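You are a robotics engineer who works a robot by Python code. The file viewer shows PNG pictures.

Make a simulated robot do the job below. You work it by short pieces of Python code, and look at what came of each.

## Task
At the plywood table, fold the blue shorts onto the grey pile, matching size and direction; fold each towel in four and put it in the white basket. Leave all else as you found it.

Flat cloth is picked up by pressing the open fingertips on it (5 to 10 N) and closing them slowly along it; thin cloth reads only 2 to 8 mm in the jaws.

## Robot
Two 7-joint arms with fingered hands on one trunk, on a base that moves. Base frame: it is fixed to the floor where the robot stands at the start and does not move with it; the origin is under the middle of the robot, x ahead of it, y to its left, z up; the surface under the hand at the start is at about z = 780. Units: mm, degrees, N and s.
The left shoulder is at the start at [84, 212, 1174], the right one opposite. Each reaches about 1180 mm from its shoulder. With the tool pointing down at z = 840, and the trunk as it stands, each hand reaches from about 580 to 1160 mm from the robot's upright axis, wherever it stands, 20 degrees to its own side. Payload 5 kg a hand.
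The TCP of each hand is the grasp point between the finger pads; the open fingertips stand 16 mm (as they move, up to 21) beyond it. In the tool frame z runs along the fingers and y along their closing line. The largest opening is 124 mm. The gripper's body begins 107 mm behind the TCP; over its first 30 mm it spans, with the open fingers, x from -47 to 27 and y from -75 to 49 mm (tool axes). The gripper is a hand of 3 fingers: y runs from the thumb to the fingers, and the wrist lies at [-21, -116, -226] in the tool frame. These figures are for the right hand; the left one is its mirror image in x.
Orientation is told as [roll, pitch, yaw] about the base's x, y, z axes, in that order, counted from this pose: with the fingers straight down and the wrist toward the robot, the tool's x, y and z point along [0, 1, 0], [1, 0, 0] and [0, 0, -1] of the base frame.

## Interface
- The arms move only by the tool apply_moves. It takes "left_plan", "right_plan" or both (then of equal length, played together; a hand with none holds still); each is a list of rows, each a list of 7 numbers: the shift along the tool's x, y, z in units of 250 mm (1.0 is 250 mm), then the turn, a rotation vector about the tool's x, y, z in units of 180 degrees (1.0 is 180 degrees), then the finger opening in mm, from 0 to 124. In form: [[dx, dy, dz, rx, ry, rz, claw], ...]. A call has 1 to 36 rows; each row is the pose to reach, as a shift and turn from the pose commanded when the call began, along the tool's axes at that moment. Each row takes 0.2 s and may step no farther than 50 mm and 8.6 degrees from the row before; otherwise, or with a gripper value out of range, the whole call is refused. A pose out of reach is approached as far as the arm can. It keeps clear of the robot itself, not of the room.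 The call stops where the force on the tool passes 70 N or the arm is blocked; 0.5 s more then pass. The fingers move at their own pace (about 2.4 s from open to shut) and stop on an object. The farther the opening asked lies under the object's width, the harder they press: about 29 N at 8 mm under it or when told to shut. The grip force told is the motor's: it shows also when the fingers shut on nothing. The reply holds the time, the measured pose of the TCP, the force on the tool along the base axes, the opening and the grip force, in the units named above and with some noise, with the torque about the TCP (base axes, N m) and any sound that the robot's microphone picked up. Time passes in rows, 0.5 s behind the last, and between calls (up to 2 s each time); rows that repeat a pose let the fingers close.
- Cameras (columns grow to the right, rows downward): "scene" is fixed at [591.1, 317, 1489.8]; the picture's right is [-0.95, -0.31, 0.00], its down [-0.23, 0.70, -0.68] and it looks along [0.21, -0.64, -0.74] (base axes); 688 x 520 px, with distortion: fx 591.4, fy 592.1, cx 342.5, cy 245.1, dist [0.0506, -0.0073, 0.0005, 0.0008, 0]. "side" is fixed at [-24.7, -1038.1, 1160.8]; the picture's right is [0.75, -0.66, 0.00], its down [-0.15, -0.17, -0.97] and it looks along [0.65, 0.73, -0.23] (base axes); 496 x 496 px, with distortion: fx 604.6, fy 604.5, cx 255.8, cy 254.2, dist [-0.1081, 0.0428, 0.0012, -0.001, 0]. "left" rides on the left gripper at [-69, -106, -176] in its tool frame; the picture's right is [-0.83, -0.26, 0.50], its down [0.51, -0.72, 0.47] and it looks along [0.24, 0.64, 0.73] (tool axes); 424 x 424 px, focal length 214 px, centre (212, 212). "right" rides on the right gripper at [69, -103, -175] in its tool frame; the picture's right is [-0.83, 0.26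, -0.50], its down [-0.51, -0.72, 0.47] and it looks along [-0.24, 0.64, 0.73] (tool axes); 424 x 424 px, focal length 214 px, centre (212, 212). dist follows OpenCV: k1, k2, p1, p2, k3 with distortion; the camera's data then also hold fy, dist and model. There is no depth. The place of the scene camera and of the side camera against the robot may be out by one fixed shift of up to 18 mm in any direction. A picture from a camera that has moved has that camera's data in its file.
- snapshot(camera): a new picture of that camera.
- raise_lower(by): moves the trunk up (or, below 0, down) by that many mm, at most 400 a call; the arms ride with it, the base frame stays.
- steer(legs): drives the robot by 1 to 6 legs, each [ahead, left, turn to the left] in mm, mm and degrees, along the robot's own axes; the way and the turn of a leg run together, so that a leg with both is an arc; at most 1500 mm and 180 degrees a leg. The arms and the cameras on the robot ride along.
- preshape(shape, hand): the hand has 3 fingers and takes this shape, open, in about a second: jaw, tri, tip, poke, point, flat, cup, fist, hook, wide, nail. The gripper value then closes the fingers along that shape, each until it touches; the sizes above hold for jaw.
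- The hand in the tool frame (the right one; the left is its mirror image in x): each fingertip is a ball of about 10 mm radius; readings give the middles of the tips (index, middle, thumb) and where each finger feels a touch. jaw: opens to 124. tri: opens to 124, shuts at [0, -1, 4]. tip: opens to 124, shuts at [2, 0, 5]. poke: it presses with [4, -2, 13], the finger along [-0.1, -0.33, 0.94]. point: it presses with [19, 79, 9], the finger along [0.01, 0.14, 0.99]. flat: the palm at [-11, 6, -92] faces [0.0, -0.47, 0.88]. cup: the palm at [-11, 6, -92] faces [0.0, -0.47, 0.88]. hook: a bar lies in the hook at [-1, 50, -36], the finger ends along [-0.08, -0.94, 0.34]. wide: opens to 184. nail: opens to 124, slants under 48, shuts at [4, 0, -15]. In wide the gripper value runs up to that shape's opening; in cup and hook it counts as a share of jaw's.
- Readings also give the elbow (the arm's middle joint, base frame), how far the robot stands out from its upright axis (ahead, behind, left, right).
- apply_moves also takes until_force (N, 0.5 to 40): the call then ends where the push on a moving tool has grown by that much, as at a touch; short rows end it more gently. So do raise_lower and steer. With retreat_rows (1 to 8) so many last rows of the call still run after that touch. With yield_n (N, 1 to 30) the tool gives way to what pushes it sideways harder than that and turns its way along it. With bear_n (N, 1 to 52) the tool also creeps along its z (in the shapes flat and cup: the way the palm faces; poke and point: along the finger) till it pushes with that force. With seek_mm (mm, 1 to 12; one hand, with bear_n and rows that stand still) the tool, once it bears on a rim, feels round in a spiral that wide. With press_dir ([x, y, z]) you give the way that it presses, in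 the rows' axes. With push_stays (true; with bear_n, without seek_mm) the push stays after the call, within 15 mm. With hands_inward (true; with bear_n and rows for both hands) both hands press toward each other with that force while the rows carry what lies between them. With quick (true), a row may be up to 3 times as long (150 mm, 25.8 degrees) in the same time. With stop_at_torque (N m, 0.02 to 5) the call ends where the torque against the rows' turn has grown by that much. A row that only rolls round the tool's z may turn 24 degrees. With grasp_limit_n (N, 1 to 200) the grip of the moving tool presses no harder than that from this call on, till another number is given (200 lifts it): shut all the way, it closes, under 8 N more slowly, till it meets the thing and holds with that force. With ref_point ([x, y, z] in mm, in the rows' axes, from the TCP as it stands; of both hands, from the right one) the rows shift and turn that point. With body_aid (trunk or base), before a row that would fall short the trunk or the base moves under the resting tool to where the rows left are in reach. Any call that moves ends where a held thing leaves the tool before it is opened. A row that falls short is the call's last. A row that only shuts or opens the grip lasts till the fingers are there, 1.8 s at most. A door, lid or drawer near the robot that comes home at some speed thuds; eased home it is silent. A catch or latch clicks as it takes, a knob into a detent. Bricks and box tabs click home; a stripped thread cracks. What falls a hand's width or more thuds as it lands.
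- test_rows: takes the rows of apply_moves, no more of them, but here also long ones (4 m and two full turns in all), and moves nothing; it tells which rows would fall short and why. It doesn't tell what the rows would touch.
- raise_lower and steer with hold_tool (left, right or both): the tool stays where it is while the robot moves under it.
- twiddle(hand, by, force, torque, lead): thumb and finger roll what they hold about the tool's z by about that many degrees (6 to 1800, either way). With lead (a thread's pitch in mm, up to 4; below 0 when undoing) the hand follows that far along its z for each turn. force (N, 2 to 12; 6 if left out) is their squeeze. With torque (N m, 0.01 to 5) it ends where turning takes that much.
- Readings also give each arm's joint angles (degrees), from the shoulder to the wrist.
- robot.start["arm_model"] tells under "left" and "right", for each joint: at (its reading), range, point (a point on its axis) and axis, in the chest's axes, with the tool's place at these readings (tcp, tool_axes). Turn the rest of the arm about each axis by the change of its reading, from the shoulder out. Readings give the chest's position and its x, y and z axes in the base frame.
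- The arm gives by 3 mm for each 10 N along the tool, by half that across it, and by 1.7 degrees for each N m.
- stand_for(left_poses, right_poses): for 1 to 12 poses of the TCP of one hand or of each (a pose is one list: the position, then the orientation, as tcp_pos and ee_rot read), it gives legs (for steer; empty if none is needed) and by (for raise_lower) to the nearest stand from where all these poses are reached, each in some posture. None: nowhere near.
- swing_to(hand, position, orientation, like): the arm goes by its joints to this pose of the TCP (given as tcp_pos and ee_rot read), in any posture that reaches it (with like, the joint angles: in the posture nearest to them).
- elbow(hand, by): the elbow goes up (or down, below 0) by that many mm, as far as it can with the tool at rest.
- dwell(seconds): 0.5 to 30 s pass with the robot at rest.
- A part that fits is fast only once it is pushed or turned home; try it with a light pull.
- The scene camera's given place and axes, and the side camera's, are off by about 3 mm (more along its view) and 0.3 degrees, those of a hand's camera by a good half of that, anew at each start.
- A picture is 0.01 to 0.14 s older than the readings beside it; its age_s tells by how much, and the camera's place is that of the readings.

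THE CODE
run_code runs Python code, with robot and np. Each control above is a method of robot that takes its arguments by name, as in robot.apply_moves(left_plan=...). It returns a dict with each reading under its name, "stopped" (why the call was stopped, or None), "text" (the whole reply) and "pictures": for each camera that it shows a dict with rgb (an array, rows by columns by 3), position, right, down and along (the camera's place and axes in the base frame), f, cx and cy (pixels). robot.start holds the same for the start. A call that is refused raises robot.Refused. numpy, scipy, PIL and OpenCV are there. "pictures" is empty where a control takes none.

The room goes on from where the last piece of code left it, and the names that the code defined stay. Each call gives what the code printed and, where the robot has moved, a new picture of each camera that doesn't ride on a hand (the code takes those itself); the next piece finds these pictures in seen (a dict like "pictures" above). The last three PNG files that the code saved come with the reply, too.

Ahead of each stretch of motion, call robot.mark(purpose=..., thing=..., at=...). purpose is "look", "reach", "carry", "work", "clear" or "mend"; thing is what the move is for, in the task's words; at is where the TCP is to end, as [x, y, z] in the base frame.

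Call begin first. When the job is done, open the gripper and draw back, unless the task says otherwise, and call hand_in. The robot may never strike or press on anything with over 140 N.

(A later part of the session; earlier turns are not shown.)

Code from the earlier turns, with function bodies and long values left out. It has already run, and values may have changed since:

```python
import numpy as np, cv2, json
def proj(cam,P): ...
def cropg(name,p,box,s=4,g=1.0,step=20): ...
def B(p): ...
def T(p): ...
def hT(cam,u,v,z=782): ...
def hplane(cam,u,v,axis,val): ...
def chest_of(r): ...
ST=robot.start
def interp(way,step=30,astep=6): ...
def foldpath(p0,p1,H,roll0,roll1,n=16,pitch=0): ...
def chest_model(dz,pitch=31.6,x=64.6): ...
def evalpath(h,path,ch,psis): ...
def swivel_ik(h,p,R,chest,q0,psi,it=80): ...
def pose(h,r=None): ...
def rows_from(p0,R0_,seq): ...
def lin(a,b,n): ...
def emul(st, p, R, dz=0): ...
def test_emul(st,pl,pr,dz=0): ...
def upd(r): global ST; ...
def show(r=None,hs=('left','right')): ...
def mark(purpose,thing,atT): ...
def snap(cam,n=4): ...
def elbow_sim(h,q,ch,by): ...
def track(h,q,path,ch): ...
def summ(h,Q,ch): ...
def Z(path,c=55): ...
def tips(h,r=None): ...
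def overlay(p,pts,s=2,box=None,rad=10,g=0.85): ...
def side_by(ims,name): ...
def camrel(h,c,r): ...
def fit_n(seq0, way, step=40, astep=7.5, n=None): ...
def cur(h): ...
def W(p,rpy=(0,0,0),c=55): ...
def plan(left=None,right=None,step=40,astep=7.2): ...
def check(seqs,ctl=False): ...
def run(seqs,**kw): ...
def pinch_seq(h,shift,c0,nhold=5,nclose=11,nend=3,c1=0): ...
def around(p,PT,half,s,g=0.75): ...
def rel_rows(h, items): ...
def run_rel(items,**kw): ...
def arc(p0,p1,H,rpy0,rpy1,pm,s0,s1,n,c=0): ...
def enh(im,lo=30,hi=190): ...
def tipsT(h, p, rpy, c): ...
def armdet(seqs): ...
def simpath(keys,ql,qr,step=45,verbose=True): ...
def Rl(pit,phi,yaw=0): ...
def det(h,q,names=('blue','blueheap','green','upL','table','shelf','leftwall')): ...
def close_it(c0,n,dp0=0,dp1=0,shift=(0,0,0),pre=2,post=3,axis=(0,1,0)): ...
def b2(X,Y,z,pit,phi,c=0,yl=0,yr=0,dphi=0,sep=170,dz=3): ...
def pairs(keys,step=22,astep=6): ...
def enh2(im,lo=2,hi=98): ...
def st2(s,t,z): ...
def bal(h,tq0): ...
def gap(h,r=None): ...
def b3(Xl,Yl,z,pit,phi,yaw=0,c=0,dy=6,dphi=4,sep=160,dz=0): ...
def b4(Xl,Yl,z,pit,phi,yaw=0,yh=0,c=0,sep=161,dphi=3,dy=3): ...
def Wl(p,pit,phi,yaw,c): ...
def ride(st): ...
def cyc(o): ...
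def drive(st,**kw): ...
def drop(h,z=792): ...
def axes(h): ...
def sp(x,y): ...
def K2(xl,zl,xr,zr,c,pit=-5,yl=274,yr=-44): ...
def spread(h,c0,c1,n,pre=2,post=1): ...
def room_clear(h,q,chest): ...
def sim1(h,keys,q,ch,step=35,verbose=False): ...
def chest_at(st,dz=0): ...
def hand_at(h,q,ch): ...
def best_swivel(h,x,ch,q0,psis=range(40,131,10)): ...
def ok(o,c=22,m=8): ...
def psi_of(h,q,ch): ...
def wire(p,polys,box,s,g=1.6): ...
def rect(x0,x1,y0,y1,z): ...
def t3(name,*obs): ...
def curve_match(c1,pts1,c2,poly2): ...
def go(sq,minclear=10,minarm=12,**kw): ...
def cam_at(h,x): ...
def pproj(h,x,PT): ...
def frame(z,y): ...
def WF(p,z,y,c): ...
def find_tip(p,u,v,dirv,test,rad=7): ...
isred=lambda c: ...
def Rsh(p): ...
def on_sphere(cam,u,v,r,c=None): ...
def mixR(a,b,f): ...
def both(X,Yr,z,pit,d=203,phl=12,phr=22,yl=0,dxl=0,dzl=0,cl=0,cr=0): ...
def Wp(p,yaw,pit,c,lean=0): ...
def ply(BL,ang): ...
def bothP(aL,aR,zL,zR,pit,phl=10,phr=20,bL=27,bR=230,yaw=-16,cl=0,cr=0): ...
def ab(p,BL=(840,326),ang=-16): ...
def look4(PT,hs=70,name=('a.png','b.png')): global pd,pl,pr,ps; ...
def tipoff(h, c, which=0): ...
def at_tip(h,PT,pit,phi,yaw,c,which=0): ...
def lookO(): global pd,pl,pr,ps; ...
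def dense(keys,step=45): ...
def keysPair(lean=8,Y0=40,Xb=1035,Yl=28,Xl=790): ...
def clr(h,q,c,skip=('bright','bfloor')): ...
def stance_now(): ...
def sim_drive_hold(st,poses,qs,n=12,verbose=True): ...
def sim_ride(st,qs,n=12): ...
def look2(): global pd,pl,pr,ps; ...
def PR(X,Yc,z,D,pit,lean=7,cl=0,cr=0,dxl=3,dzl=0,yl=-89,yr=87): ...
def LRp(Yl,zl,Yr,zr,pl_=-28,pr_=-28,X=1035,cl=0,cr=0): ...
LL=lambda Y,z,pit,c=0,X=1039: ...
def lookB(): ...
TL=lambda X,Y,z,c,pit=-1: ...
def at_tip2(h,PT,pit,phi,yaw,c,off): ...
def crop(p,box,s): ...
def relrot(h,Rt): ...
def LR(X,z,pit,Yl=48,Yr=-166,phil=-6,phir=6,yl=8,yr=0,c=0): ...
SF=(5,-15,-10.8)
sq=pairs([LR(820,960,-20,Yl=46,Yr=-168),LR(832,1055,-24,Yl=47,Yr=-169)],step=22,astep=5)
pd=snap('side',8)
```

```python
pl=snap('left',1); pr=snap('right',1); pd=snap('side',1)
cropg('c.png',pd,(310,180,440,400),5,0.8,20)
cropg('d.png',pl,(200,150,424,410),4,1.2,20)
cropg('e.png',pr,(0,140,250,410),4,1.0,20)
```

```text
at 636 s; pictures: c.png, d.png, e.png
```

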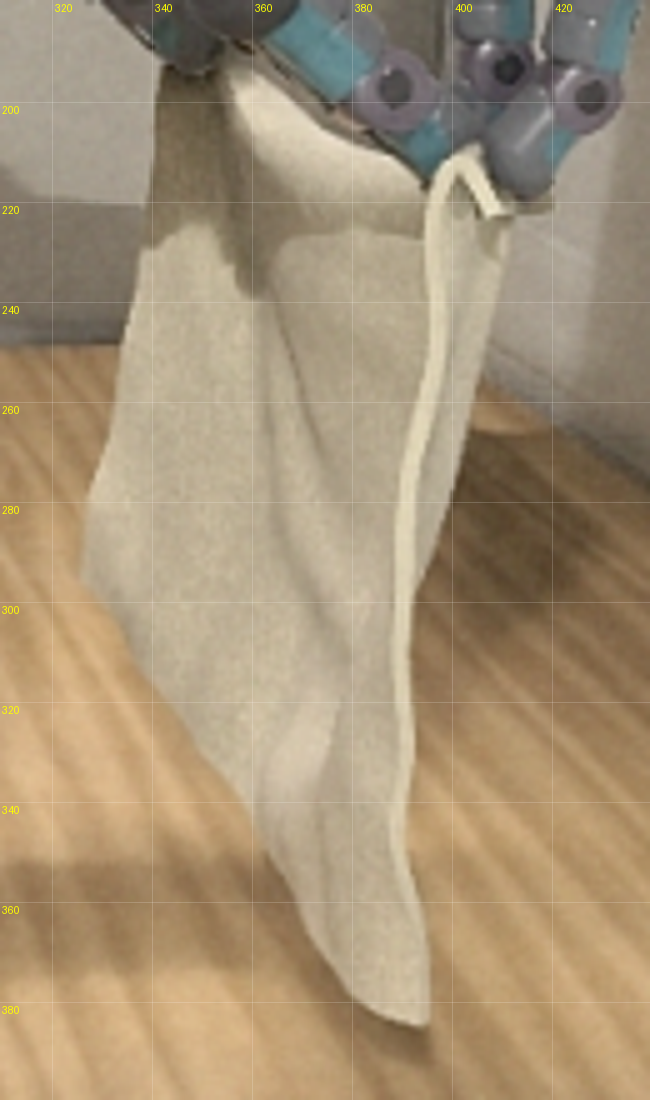

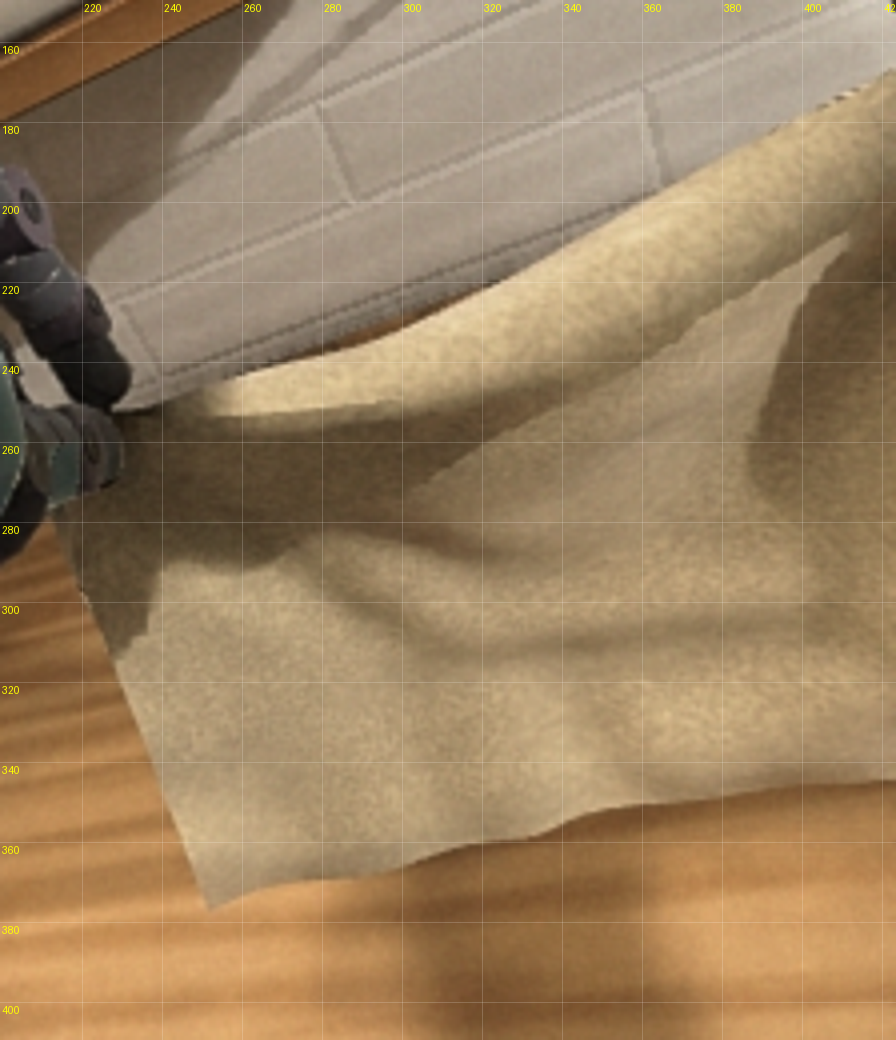

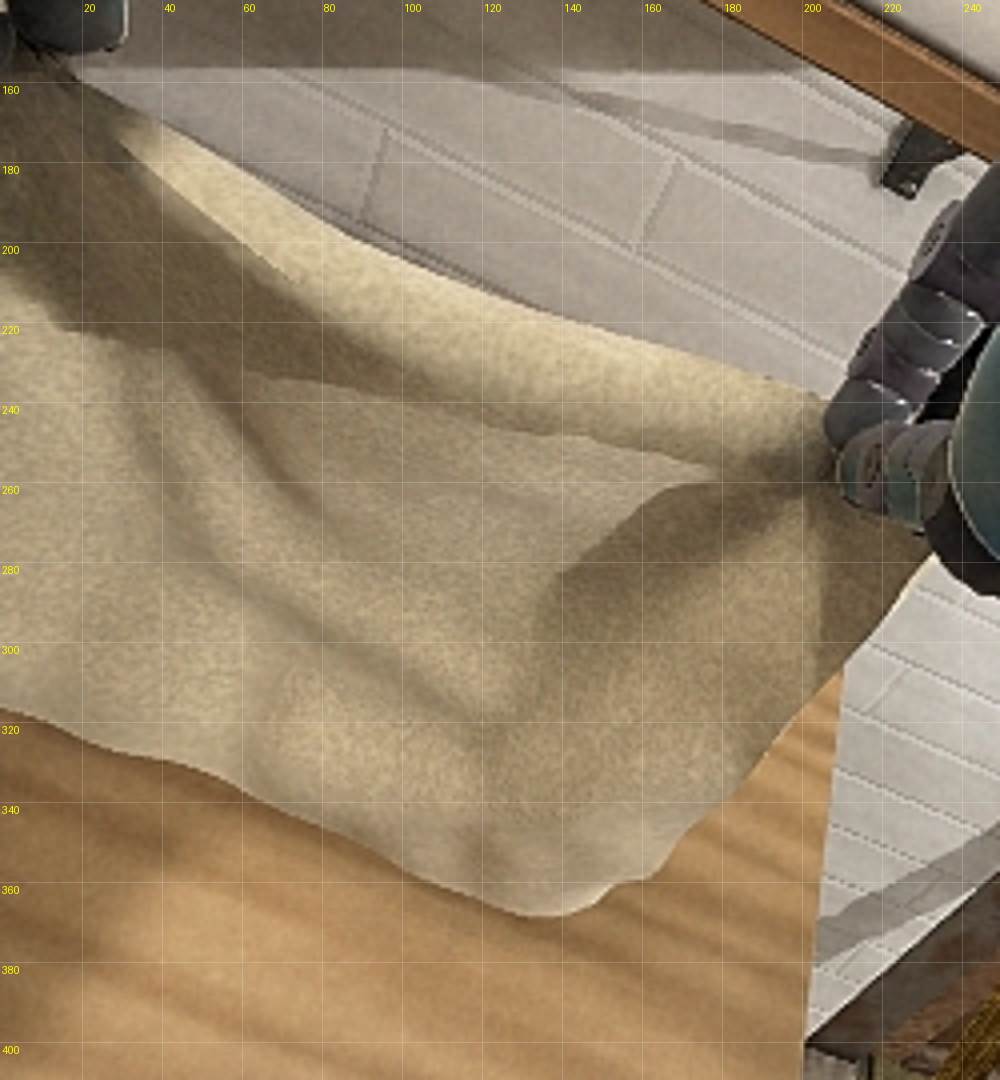

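```python
t3('BL',(pl,251.5,377),(pd,325.5,295))
t3('BR',(pr,152,361),(pd,395,384))
t3('BR2',(pr,135,368),(pd,380,378))
t3('midR',(pr,186,334),(pd,390,300))
for u,v in [(251.5,377),(300,366),(350,351),(400,345),(423,344)]: print('L',hplane(pl,u,v,0,822).round())
for u,v in [(0,316),(50,332),(100,355),(135,368),(152,361),(162,358),(186,334),(210,305),(232,279)]: print('R',hplane(pr,u,v,0,828).round())
for u,v in [(410,222),(402,211),(395,230),(390,300),(389,345),(395,384)]: print('S',hplane(pd,u,v,1,-195).round())
for u,v in [(342,195),(338,230),(332,262),(325.5,295)]: print('S',hplane(pd,u,v,1,72).round())
```

```text
BL [801.  92. 864.] [[np.float64(-0.4), np.float64(-3.0)], [np.float64(-1.8), np.float64(0.7)]]
BR [ 837. -182.  828.] [[np.float64(-0.7), np.float64(1.5)], [np.float64(1.4), np.float64(-0.6)]]
BR2 [ 822. -162.  828.] [[np.float64(-0.5), np.float64(0.9)], [np.float64(0.8), np.float64(-0.3)]]
midR [ 819. -188.  944.] [[np.float64(0.2), np.float64(-0.4)], [np.float64(-0.2), np.float64(0.2)]]
L [822. 114. 808.]
L [822.  35. 814.]
L [822. -37. 828.]
L [822. -95. 820.]
L [ 822. -120.  812.]
R [828.  24. 820.]
R [828. -40. 827.]
R [ 828. -112.  817.]
R [ 828. -164.  817.]
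R [ 828. -178.  849.]
R [ 828. -187.  865.]
R [ 828. -192.  930.]
R [ 828. -193.  991.]
R [ 828. -194. 1037.]
S [ 836. -195. 1044.]
S [ 825. -195. 1057.]
S [ 818. -195. 1034.]
S [ 816. -195.  947.]
S [ 819. -195.  888.]
S [ 830. -195.  834.]
S [ 822.   72. 1039.]
S [817.  72. 982.]
S [808.  72. 928.]
S [799.  72. 871.]
at 636 s; pictures: none, as the robot has not moved
```

```python
ch=chest_of(ST)
kw=dict(Yl=49,Yr=-168)
keys=[LR(840,1035,-24,**kw),LR(830,1015,-23,**kw),LR(808,998,-22,**kw),LR(770,968,-20,**kw),LR(730,930,-18,**kw),LR(700,898,-16,**kw)]
sq=pairs(keys,step=22,astep=5)
check(sq)
mark('work','beige towel, lay its lower half',(697,-60,898))
go(sq)
print(gap('left'),gap('right'))
look2()
pd=snap('side',4); ps=snap('scene',4)
cropg('c.png',pd,(240,280,440,440),5,0.8,20)
```

```text
left 14 err 0 margin 8 ('shelf', 27) at 1 end q [ 74.  52. -52. 136.  16. -95.  80.] el [420. 485. 960.]
right 14 err 0 margin 19 ('shelf', 19) at 1 end q [ 79.  37. -55. 125.  23. -79.  58.] el [ 302. -561.  923.]
arms 33
left 14 err 0 margin 8 ('shelf', 27) at 1 end q [ 74.  52. -52. 136.  16. -95.  80.] el [420. 485. 960.]
right 14 err 0 margin 19 ('shelf', 19) at 1 end q [ 79.  37. -55. 125.  23. -79.  58.] el [ 302. -561.  923.]
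arms 33
t 639.3 stopped None base [-7.0, -20.6, -45.9] chest [39.2, -65.4, 1186.0]
  left T [691.8  49.5 897.9] rpy [ -6.3 -16.1   7.9] F [1.3 0.7 1.6] w 3.0 g 29.5 el [419. 488. 961.] q [ 74.  53. -52. 136.  16. -95.  80.] ('blueheap', 59)
  right T [ 699.8 -168.1  897.3] rpy [  5.9 -16.   -0.2] F [ 0.1 -0.3  0.2] w 1.9 g 28.8 el [ 302. -559.  921.] q [ 79.  37. -54. 125.  23. -80.  58.] ('table', 181)
  extra {"left joints allow a turn about the tool's z of": [270.0, -70.0], "right joints allow a turn about the tool's z of": [50.0, -240.0]}
[18.3 14.5] [ 8.7 13.1]
at 641 s; pictures: scene, side, b.png, c.png
```

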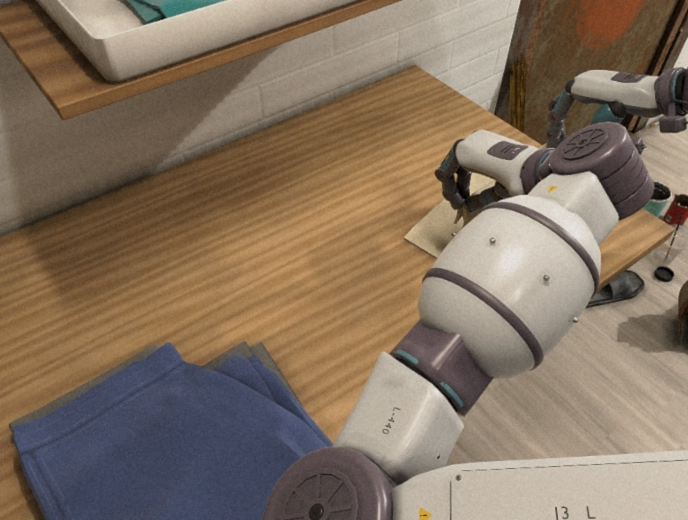

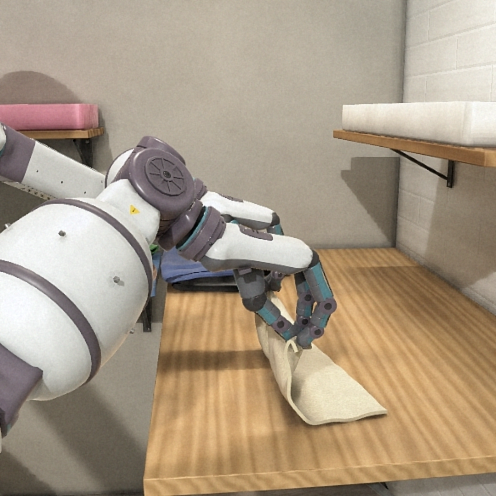

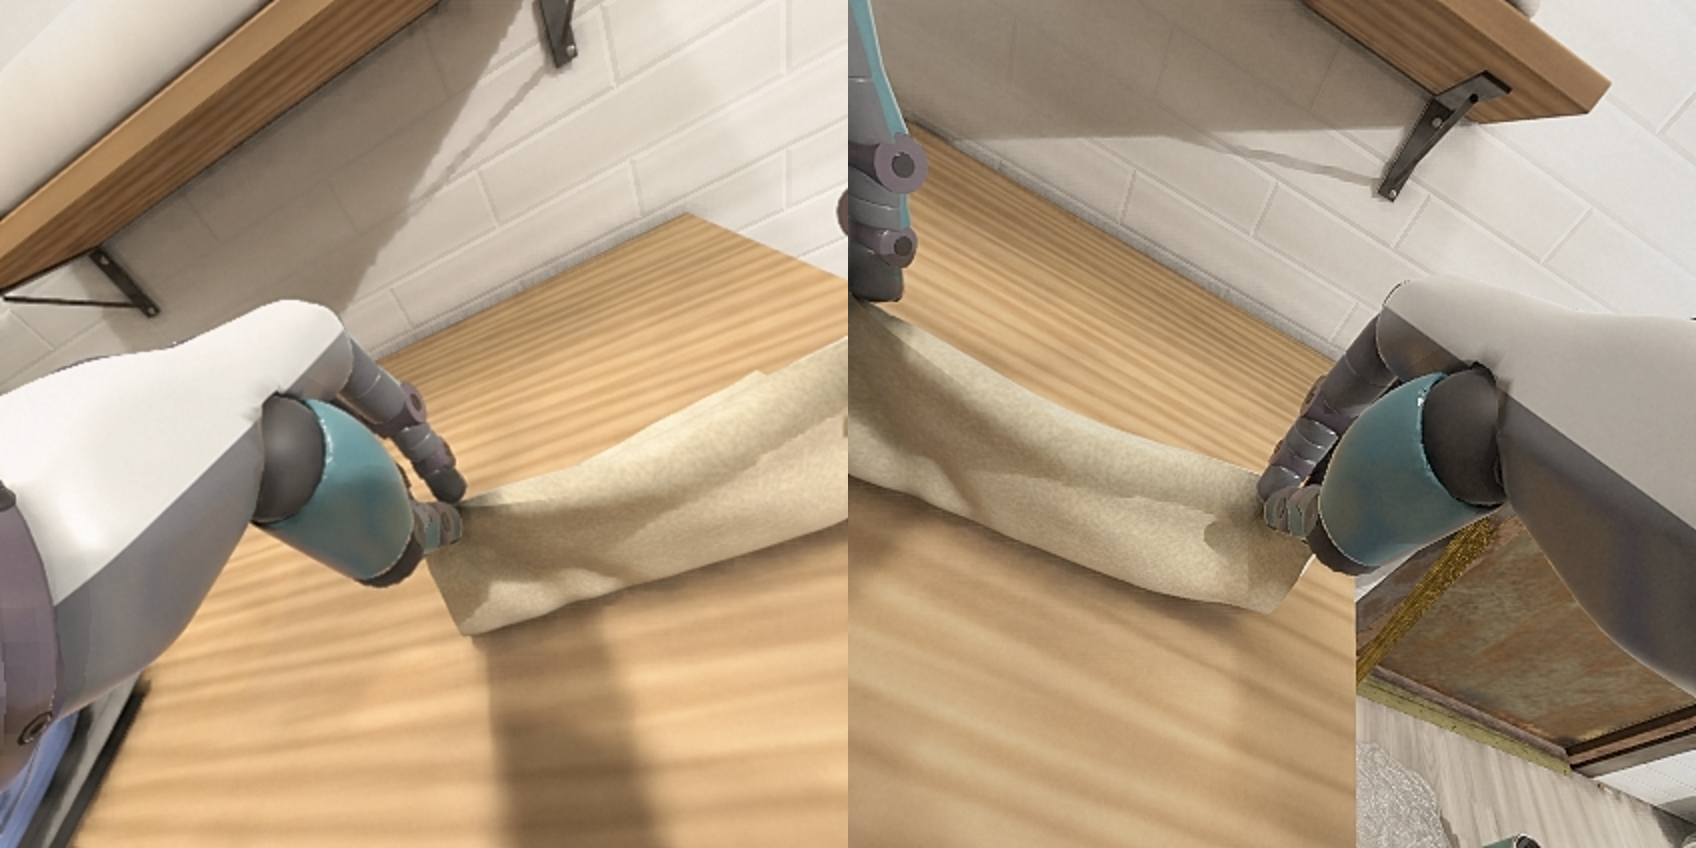

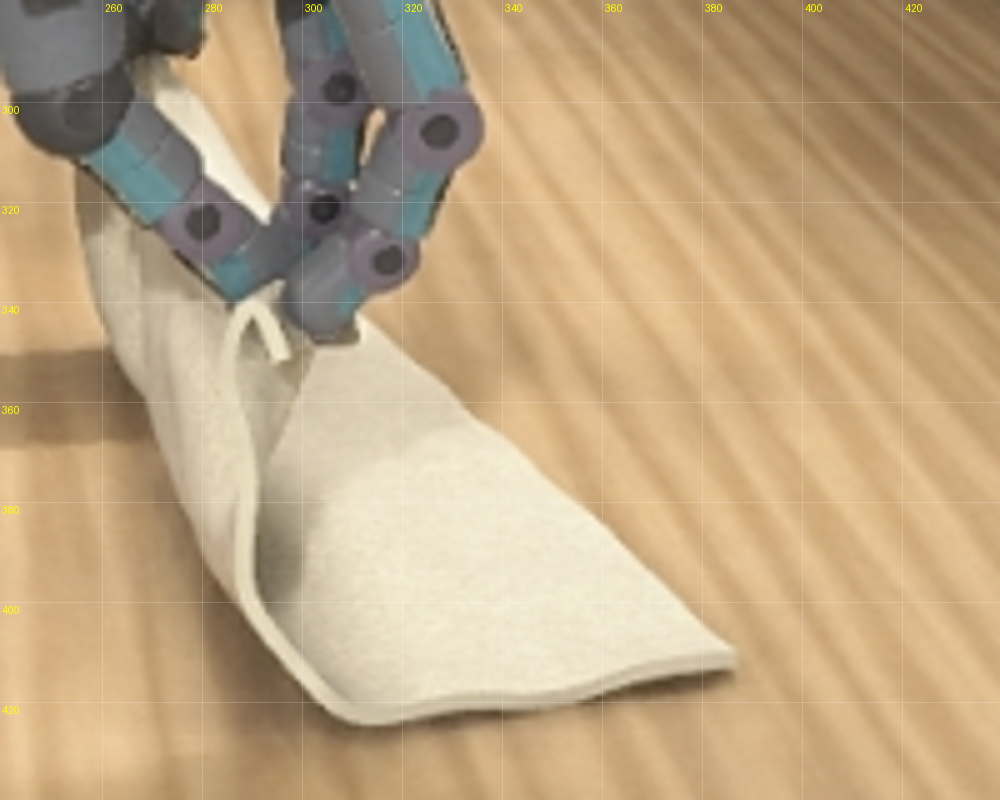

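```python
print('R corner left cam',hT(pl,378.5,185.5,786).round(),'side',hT(pd,386.5,410.5,787).round())
t3('Rc',(pl,378.5,185.5),(pd,386.5,410.5))
print('L corner scene',hT(ps,405,237,786).round())
print('table corner',hT(ps,415,66,782).round(),hT(pl,344,106,782).round())
for h in ('left','right'):
    for t in tips(h): print(h,T(t).round(),np.round(proj(ps,t),1),np.round(proj(pd,t),1))
cropg('c.png',ps,(390,140,580,280),6,0.8,10)
for u,v in [(312,423),(340,421),(360,417),(386,412)]: print('side edge',hT(pd,u,v,785).round())
for u,v in [(386,410),(360,384),(335,363),(312,342)]: print('far edge',hT(pd,u,v,787).round())
for u,v in [(295,347),(290,341),(285,352),(288,398)]: print('top',hplane(pd,u,v,1,-194).round())
print(hT(pl,234,316,790).round(),hT(pr,212,305,790).round())
```

```text
R corner left cam [ 819. -171.  786.] side [ 827. -177.  787.]
Rc [ 827. -173.  783.] [[np.float64(-1.2), np.float64(-1.7)], [np.float64(-1.5), np.float64(1.6)]]
L corner scene [775.  98. 786.]
table corner [1167. -275.  782.] [1141. -276.  782.]
left [705.  38. 898.] [472.  195.5] [273.1 287.7]
left [698.  65. 896.] [462.3 206.6] [266.3 284.2]
left [686.  46. 895.] [477.2 206.4] [260.2 288.4]
right [ 706. -162.  896.] [559.2 145.2] [296.  333.7]
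right [ 711. -182.  896.] [565.  139.2] [302.4 339.3]
right [ 697. -171.  897.] [567.4 145.6] [289.8 335.6]
side edge [ 723. -193.  785.]
side edge [ 760. -193.  785.]
side edge [ 789. -186.  785.]
side edge [ 827. -177.  785.]
far edge [ 827. -176.  787.]
far edge [815. -94. 787.]
far edge [797. -16. 787.]
far edge [779.  75. 787.]
top [ 699. -194.  891.]
top [ 693. -194.  899.]
top [ 687. -194.  885.]
top [ 692. -194.  823.]
[683.  76. 790.] [ 717. -214.  790.]
at 641 s; pictures: c.png
```

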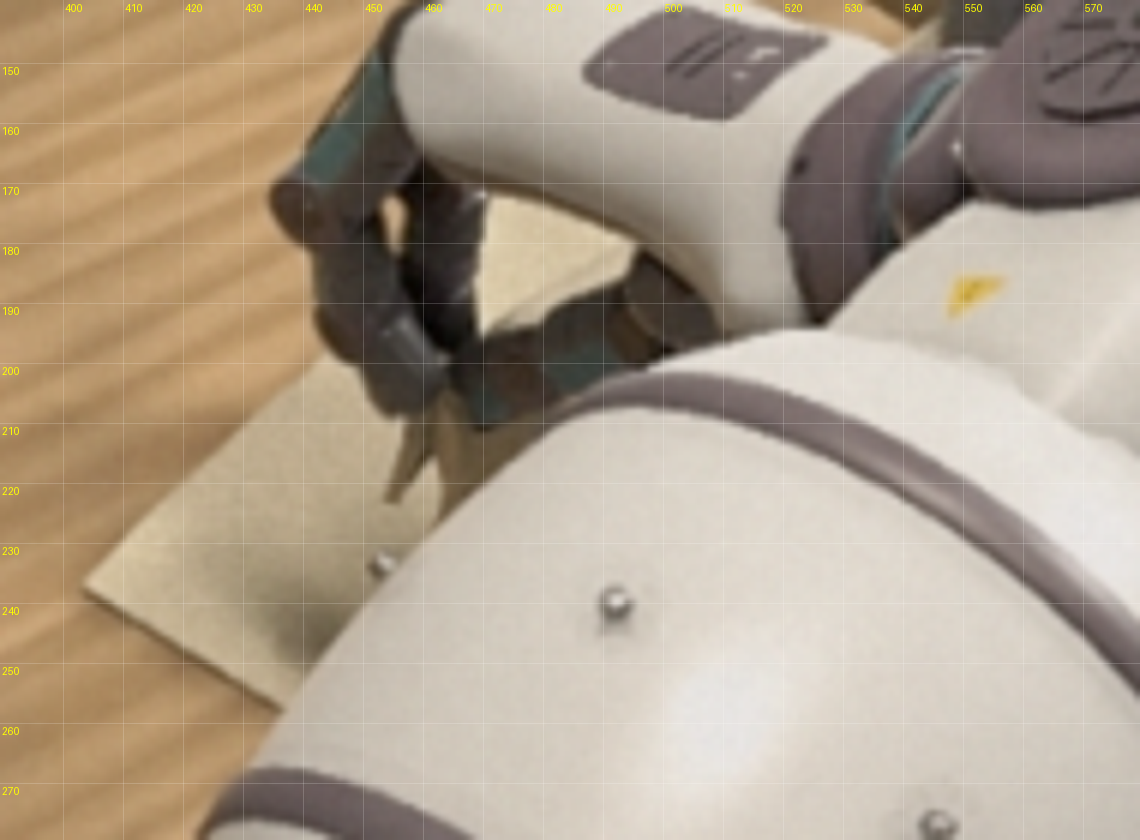

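```python
ch=chest_of(ST)
def L_(p,pit,yaw,c=0,phi=-6): return Wl(p,pit,phi,yaw,c)
def R_(p,pit,yaw,c=0,phi=6): return Wl(p,pit,phi,yaw,c)
keys=[(L_((685,52,880),-16,10),R_((718,-163,890),-16,2)),
      (L_((705,57,864),-17,13),R_((755,-155,872),-17,5)),
      (L_((732,61,850),-18,15),R_((788,-150,850),-18,8)),
      (L_((746,64,840),-19,16),R_((806,-147,832),-19,9))]
sq=pairs(keys,step=20,astep=5)
check(sq)
mark('work','beige towel, fold in half',(776,-42,836))
go(sq)
print(gap('left'),gap('right'))
look2()
pd=snap('side',4); ps=snap('scene',4)
cropg('c.png',pd,(260,300,440,440),5,0.8,20)
cropg('d.png',ps,(390,140,580,280),6,0.8,10)
```

```text
left 9 err 0 margin 8 ('blueheap', 37) at 8 end q [ 72.  50. -55. 127.   6. -93.  84.] el [417. 470. 935.]
right 9 err 0 margin 21 ('table', 115) at 8 end q [ 80.  32. -58. 106.  25. -59.  46.] el [ 328. -526.  909.]
arms 37
left 9 err 0 margin 8 ('blueheap', 37) at 8 end q [ 72.  50. -55. 127.   6. -93.  84.] el [417. 470. 935.]
right 9 err 0 margin 21 ('table', 115) at 8 end q [ 80.  32. -58. 106.  25. -59.  46.] el [ 328. -526.  909.]
arms 37
t 643.2 stopped None base [-7.0, -20.6, -45.9] chest [39.1, -65.1, 1187.1]
  left T [746.   63.6 839.6] rpy [ -5.8 -18.6  15.7] F [1.1 0.7 1.7] w 0.4 g 28.7 el [417. 469. 936.] q [ 72.  50. -55. 127.   6. -93.  84.] ('blueheap', 38)
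  right T [ 805.9 -145.8  831.8] rpy [  6.  -18.8   9.1] F [ 0.1 -0.7 -0.1] w 1.9 g 29.4 el [ 329. -527.  912.] q [ 80.  32. -58. 106.  25. -58.  47.] ('table', 115)
  extra {"left joints allow a turn about the tool's z of": [280.0, -30.0], "right joints allow a turn about the tool's z of": [80.0, -210.0]}
[18.  15.1] [10.  12.2]
at 643 s; pictures: scene, side, b.png, c.png, d.png
```

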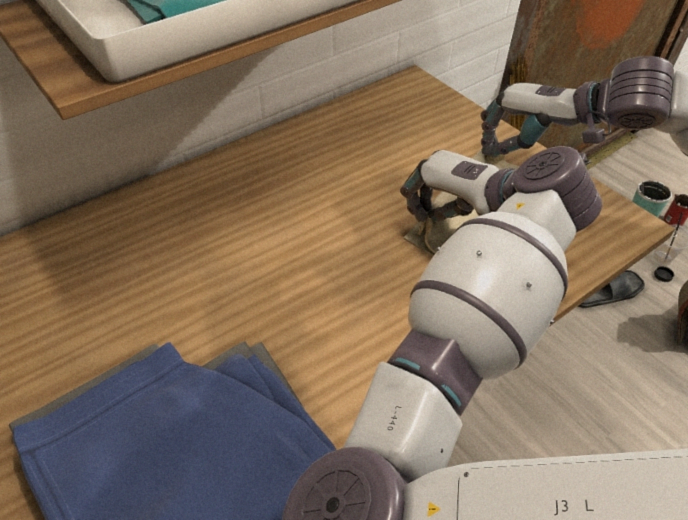

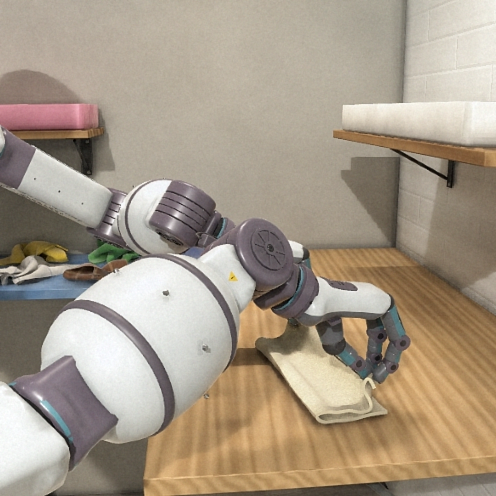

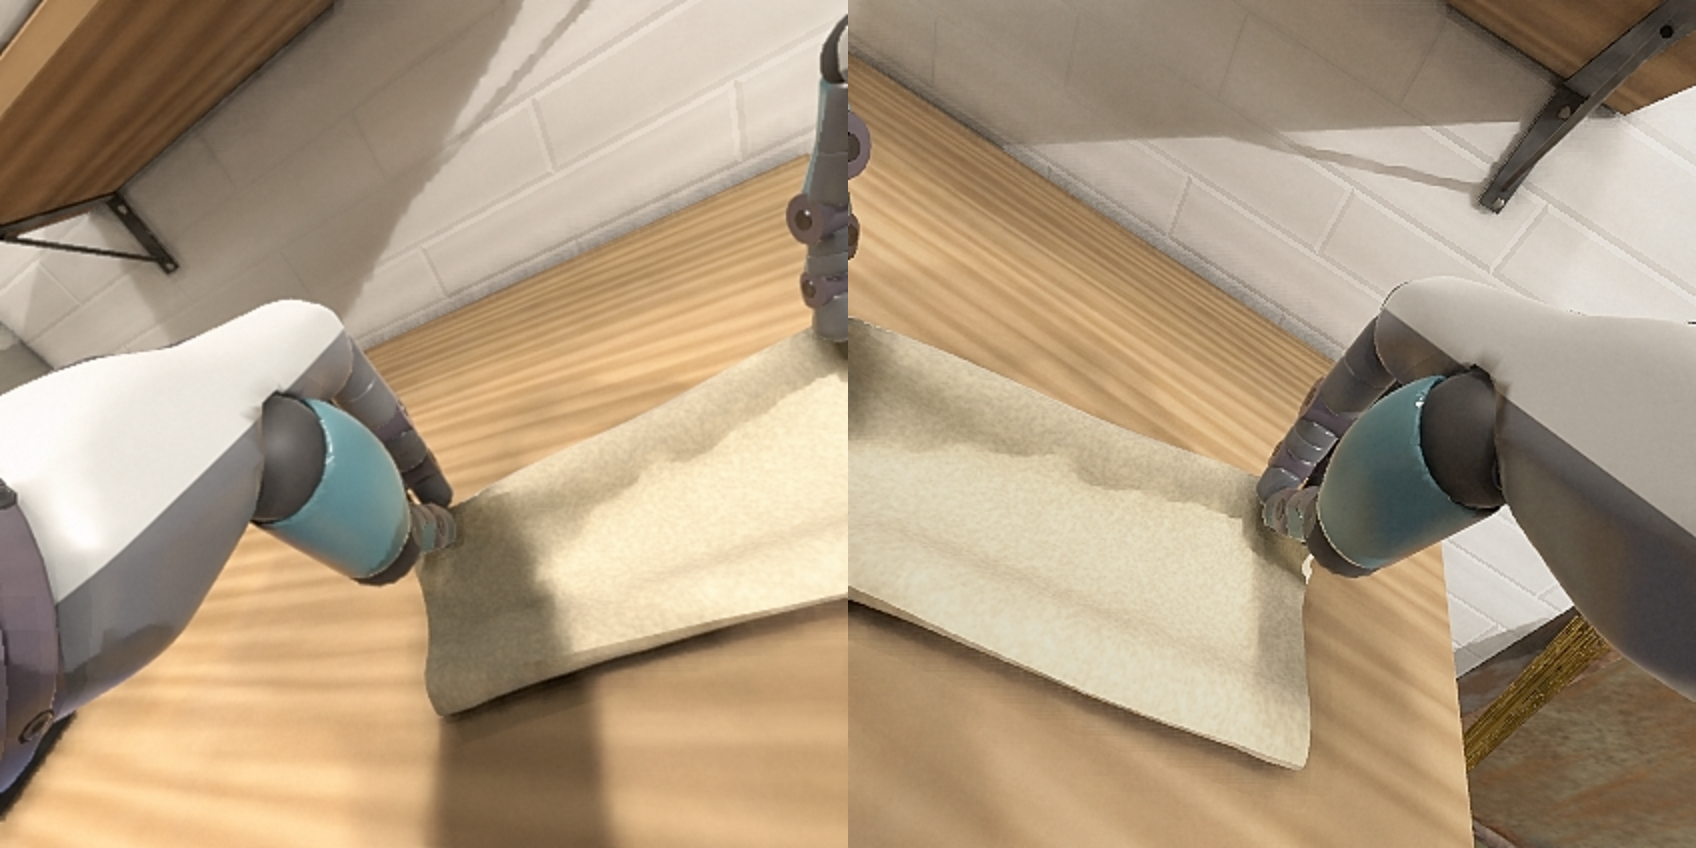

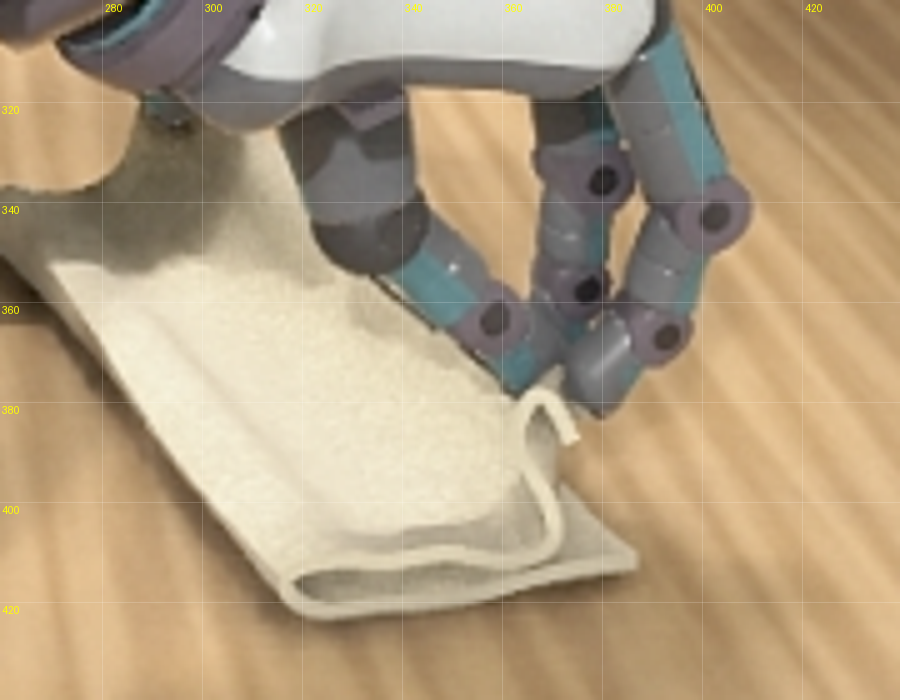

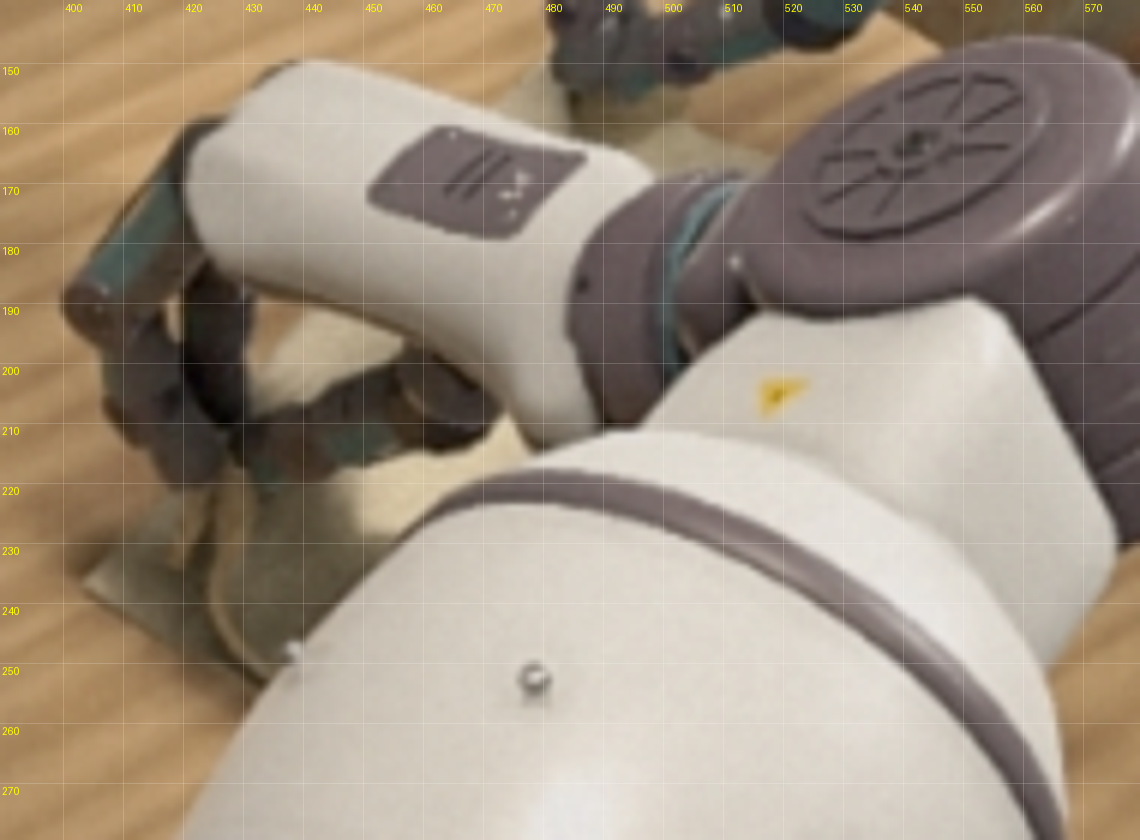

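```python
print('fold L',hT(pl,219,357,790).round(),'fold mid',hT(pl,320,327,790).round(),hT(pl,420,302,790).round(),'fold R',hT(pr,226,383,790).round(),hT(pr,100,337,790).round(),hT(pr,0,300,790).round())
pts=[(386.5,411.5),(360,417),(340,421),(322,422),(316.5,416),(325,412),(345,410),(362,412),(369,410),(371,404),(366,393),(363.5,385),(367,379),(371,381),(374,387)]
Ys=[-177,-185,-191,-194,-194,-192,-187,-183,-180,-179,-177,-176,-175,-174,-173]
P=np.array([hplane(pd,u,v,1,y) for (u,v),y in zip(pts,Ys)]); print(P.round()); d=np.linalg.norm(np.diff(P,axis=0),axis=1); print(np.cumsum(d).round())
pts=[(403,237),(433,255)]
print([hT(ps,u,v,786).round() for u,v in pts])
for u,v in [(433,252),(427,246),(424.5,238),(425,228),(427,220),(423,222),(419,233.5)]: print(hplane(ps,u,v,1,91).round())
print([ (T(t).round(),np.round(proj(ps,t),1)) for t in tips('left')])
```

```text
fold L [672.  76. 790.] fold mid [689. -11. 790.] [700. -79. 790.] fold R [ 729. -198.  790.] [ 712. -100.  790.] [701. -35. 790.]
[[ 828. -177.  785.]
 [ 789. -185.  785.]
 [ 761. -191.  784.]
 [ 736. -194.  786.]
 [ 729. -194.  795.]
 [ 740. -192.  799.]
 [ 768. -187.  797.]
 [ 792. -183.  791.]
 [ 802. -180.  791.]
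 [ 805. -179.  799.]
 [ 798. -177.  814.]
 [ 794. -176.  826.]
 [ 799. -175.  833.]
 [ 805. -174.  830.]
 [ 810. -173.  820.]]
[ 39.  68.  93. 105. 117. 145. 171. 181. 190. 207. 219. 228. 235. 245.]
[array([777., 100., 786.]), array([718.,  88., 786.])]
[717.  91. 796.]
[731.  91. 798.]
[739.  91. 810.]
[741.  91. 832.]
[739.  91. 851.]
[747.  91. 840.]
[752.  91. 810.]
[(array([758.,  62., 839.]), array([431.9, 211.1])), (array([749.,  81., 838.]), array([426.5, 219.5])), (array([739.,  63., 834.]), array([439.1, 219.8]))]
at 643 s; pictures: none, as the robot has not moved
```

```python
ch=chest_of(ST)
ql=np.array(ST['left_joint angles']); qr=np.array(ST['right_joint angles'])
k0=[((pose('left')[0],pose('left')[1],0),(pose('right')[0],pose('right')[1],0))]
keys=[(L_((715,58,868),-17,14),R_((772,-152,870),-17,8)),
      (L_((675,51,886),-14,12),R_((728,-159,893),-14,7)),
      (L_((645,45,878),-11,10),R_((694,-165,888),-11,6)),
      (L_((628,42,860),-8,10),R_((677,-168,870),-8,6)),
      (L_((645,45,858),-9,11),R_((700,-164,870),-9,6)),
      (L_((682,52,856),-12,13),R_((742,-157,864),-12,7)),
      (L_((712,58,845),-16,15),R_((777,-152,848),-16,8)),
      (L_((733,62,830),-19,16),R_((798,-148,828),-19,9))]
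r=simpath(k0+keys,ql,qr)
```

```text
L 0 margin 4 ('blueheap', 32) at 16 end q [ 70.  50. -56. 128.   4. -93.  85.] el [411. 471. 931.]
 R 0 margin 21 ('table', 111) at 16 end q [ 79.  33. -58. 107.  24. -58.  47.] el [ 322. -530.  909.]
 arms 40 keys [0, 2, 4, 6, 8, 10, 12, 14, 16]
    [746.  64. 840.] [417. 469. 936.] ('blueheap', 38) [ 329. -526.  912.] ('table', 115) [ 80.  32. -58. 106.  25. -58.  47.]
    [715.  58. 868.] [419. 475. 945.] ('blueheap', 45) [ 325. -543.  927.] ('table', 153) [ 82.  34. -57. 112.  28. -66.  49.]
    [675.  51. 886.] [420. 477. 950.] ('blueheap', 49) [ 316. -559.  938.] ('shelf', 175) [ 82.  37. -56. 119.  31. -73.  51.]
    [645.  45. 878.] [414. 481. 947.] ('blueheap', 45) [ 304. -569.  939.] ('table', 171) [ 81.  38. -56. 123.  32. -76.  53.]
    [628.  42. 860.] [408. 480. 940.] ('blueheap', 38) [ 296. -573.  936.] ('table', 152) [ 80.  39. -56. 123.  34. -78.  53.]
    [645.  45. 858.] [410. 480. 940.] ('blueheap', 39) [ 307. -564.  935.] ('table', 152) [ 81.  38. -56. 120.  33. -76.  52.]
    [682.  52. 856.] [413. 477. 941.] ('blueheap', 40) [ 320. -549.  930.] ('table', 147) [ 82.  35. -57. 115.  31. -71.  50.]
    [712.  58. 845.] [413. 473. 936.] ('blueheap', 37) [ 324. -538.  920.] ('table', 131) [ 81.  34. -57. 110.  27. -64.  48.]
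    [733.  62. 830.] [411. 471. 931.] ('blueheap', 32) [ 322. -530.  909.] ('table', 111) [ 79.  33. -58. 107.  24. -58.  47.]
at 643 s; pictures: none, as the robot has not moved
```

```python
mark('mend','beige towel, move the fold to the middle',(652,-63,865))
sq=pairs(keys[:4],step=22,astep=5)
go(sq)
print(gap('left'),gap('right'))
look2()
pd=snap('side',4); ps=snap('scene',4)
cropg('c.png',pd,(230,300,410,440),5,0.8,20)
cropg('d.png',ps,(390,160,580,300),6,0.8,10)
```

```text
left 10 err 0 margin 4 ('blueheap', 38) at 9 end q [  70.   51.  -52.  140.   19. -102.   84.] el [408. 481. 940.]
right 10 err 0 margin 21 ('table', 128) at 0 end q [ 80.  39. -56. 123.  34. -78.  53.] el [ 296. -573.  936.]
arms 41
t 645.7 stopped None base [-7.0, -20.6, -45.9] chest [39.0, -65.3, 1186.1]
  left T [627.7  41.8 859.9] rpy [-6.  -8.2 10.2] F [1.3 0.7 2.3] w 0.4 g 29.5 el [410. 480. 940.] q [  71.   51.  -53.  140.   19. -102.   84.] ('blueheap', 39)
  right T [ 676.2 -168.9  870.2] rpy [ 6.1 -8.2  6.1] F [ 0.1 -0.   0. ] w 1.9 g 29.6 el [ 295. -575.  935.] q [ 80.  39. -56. 124.  34. -77.  53.] ('table', 153)
  extra {"left joints allow a turn about the tool's z of": [280.0, -20.0], "right joints allow a turn about the tool's z of": [50.0, -230.0]}
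[18.  15.1] [10.  12.2]
at 646 s; pictures: scene, side, b.png, c.png, d.png
```

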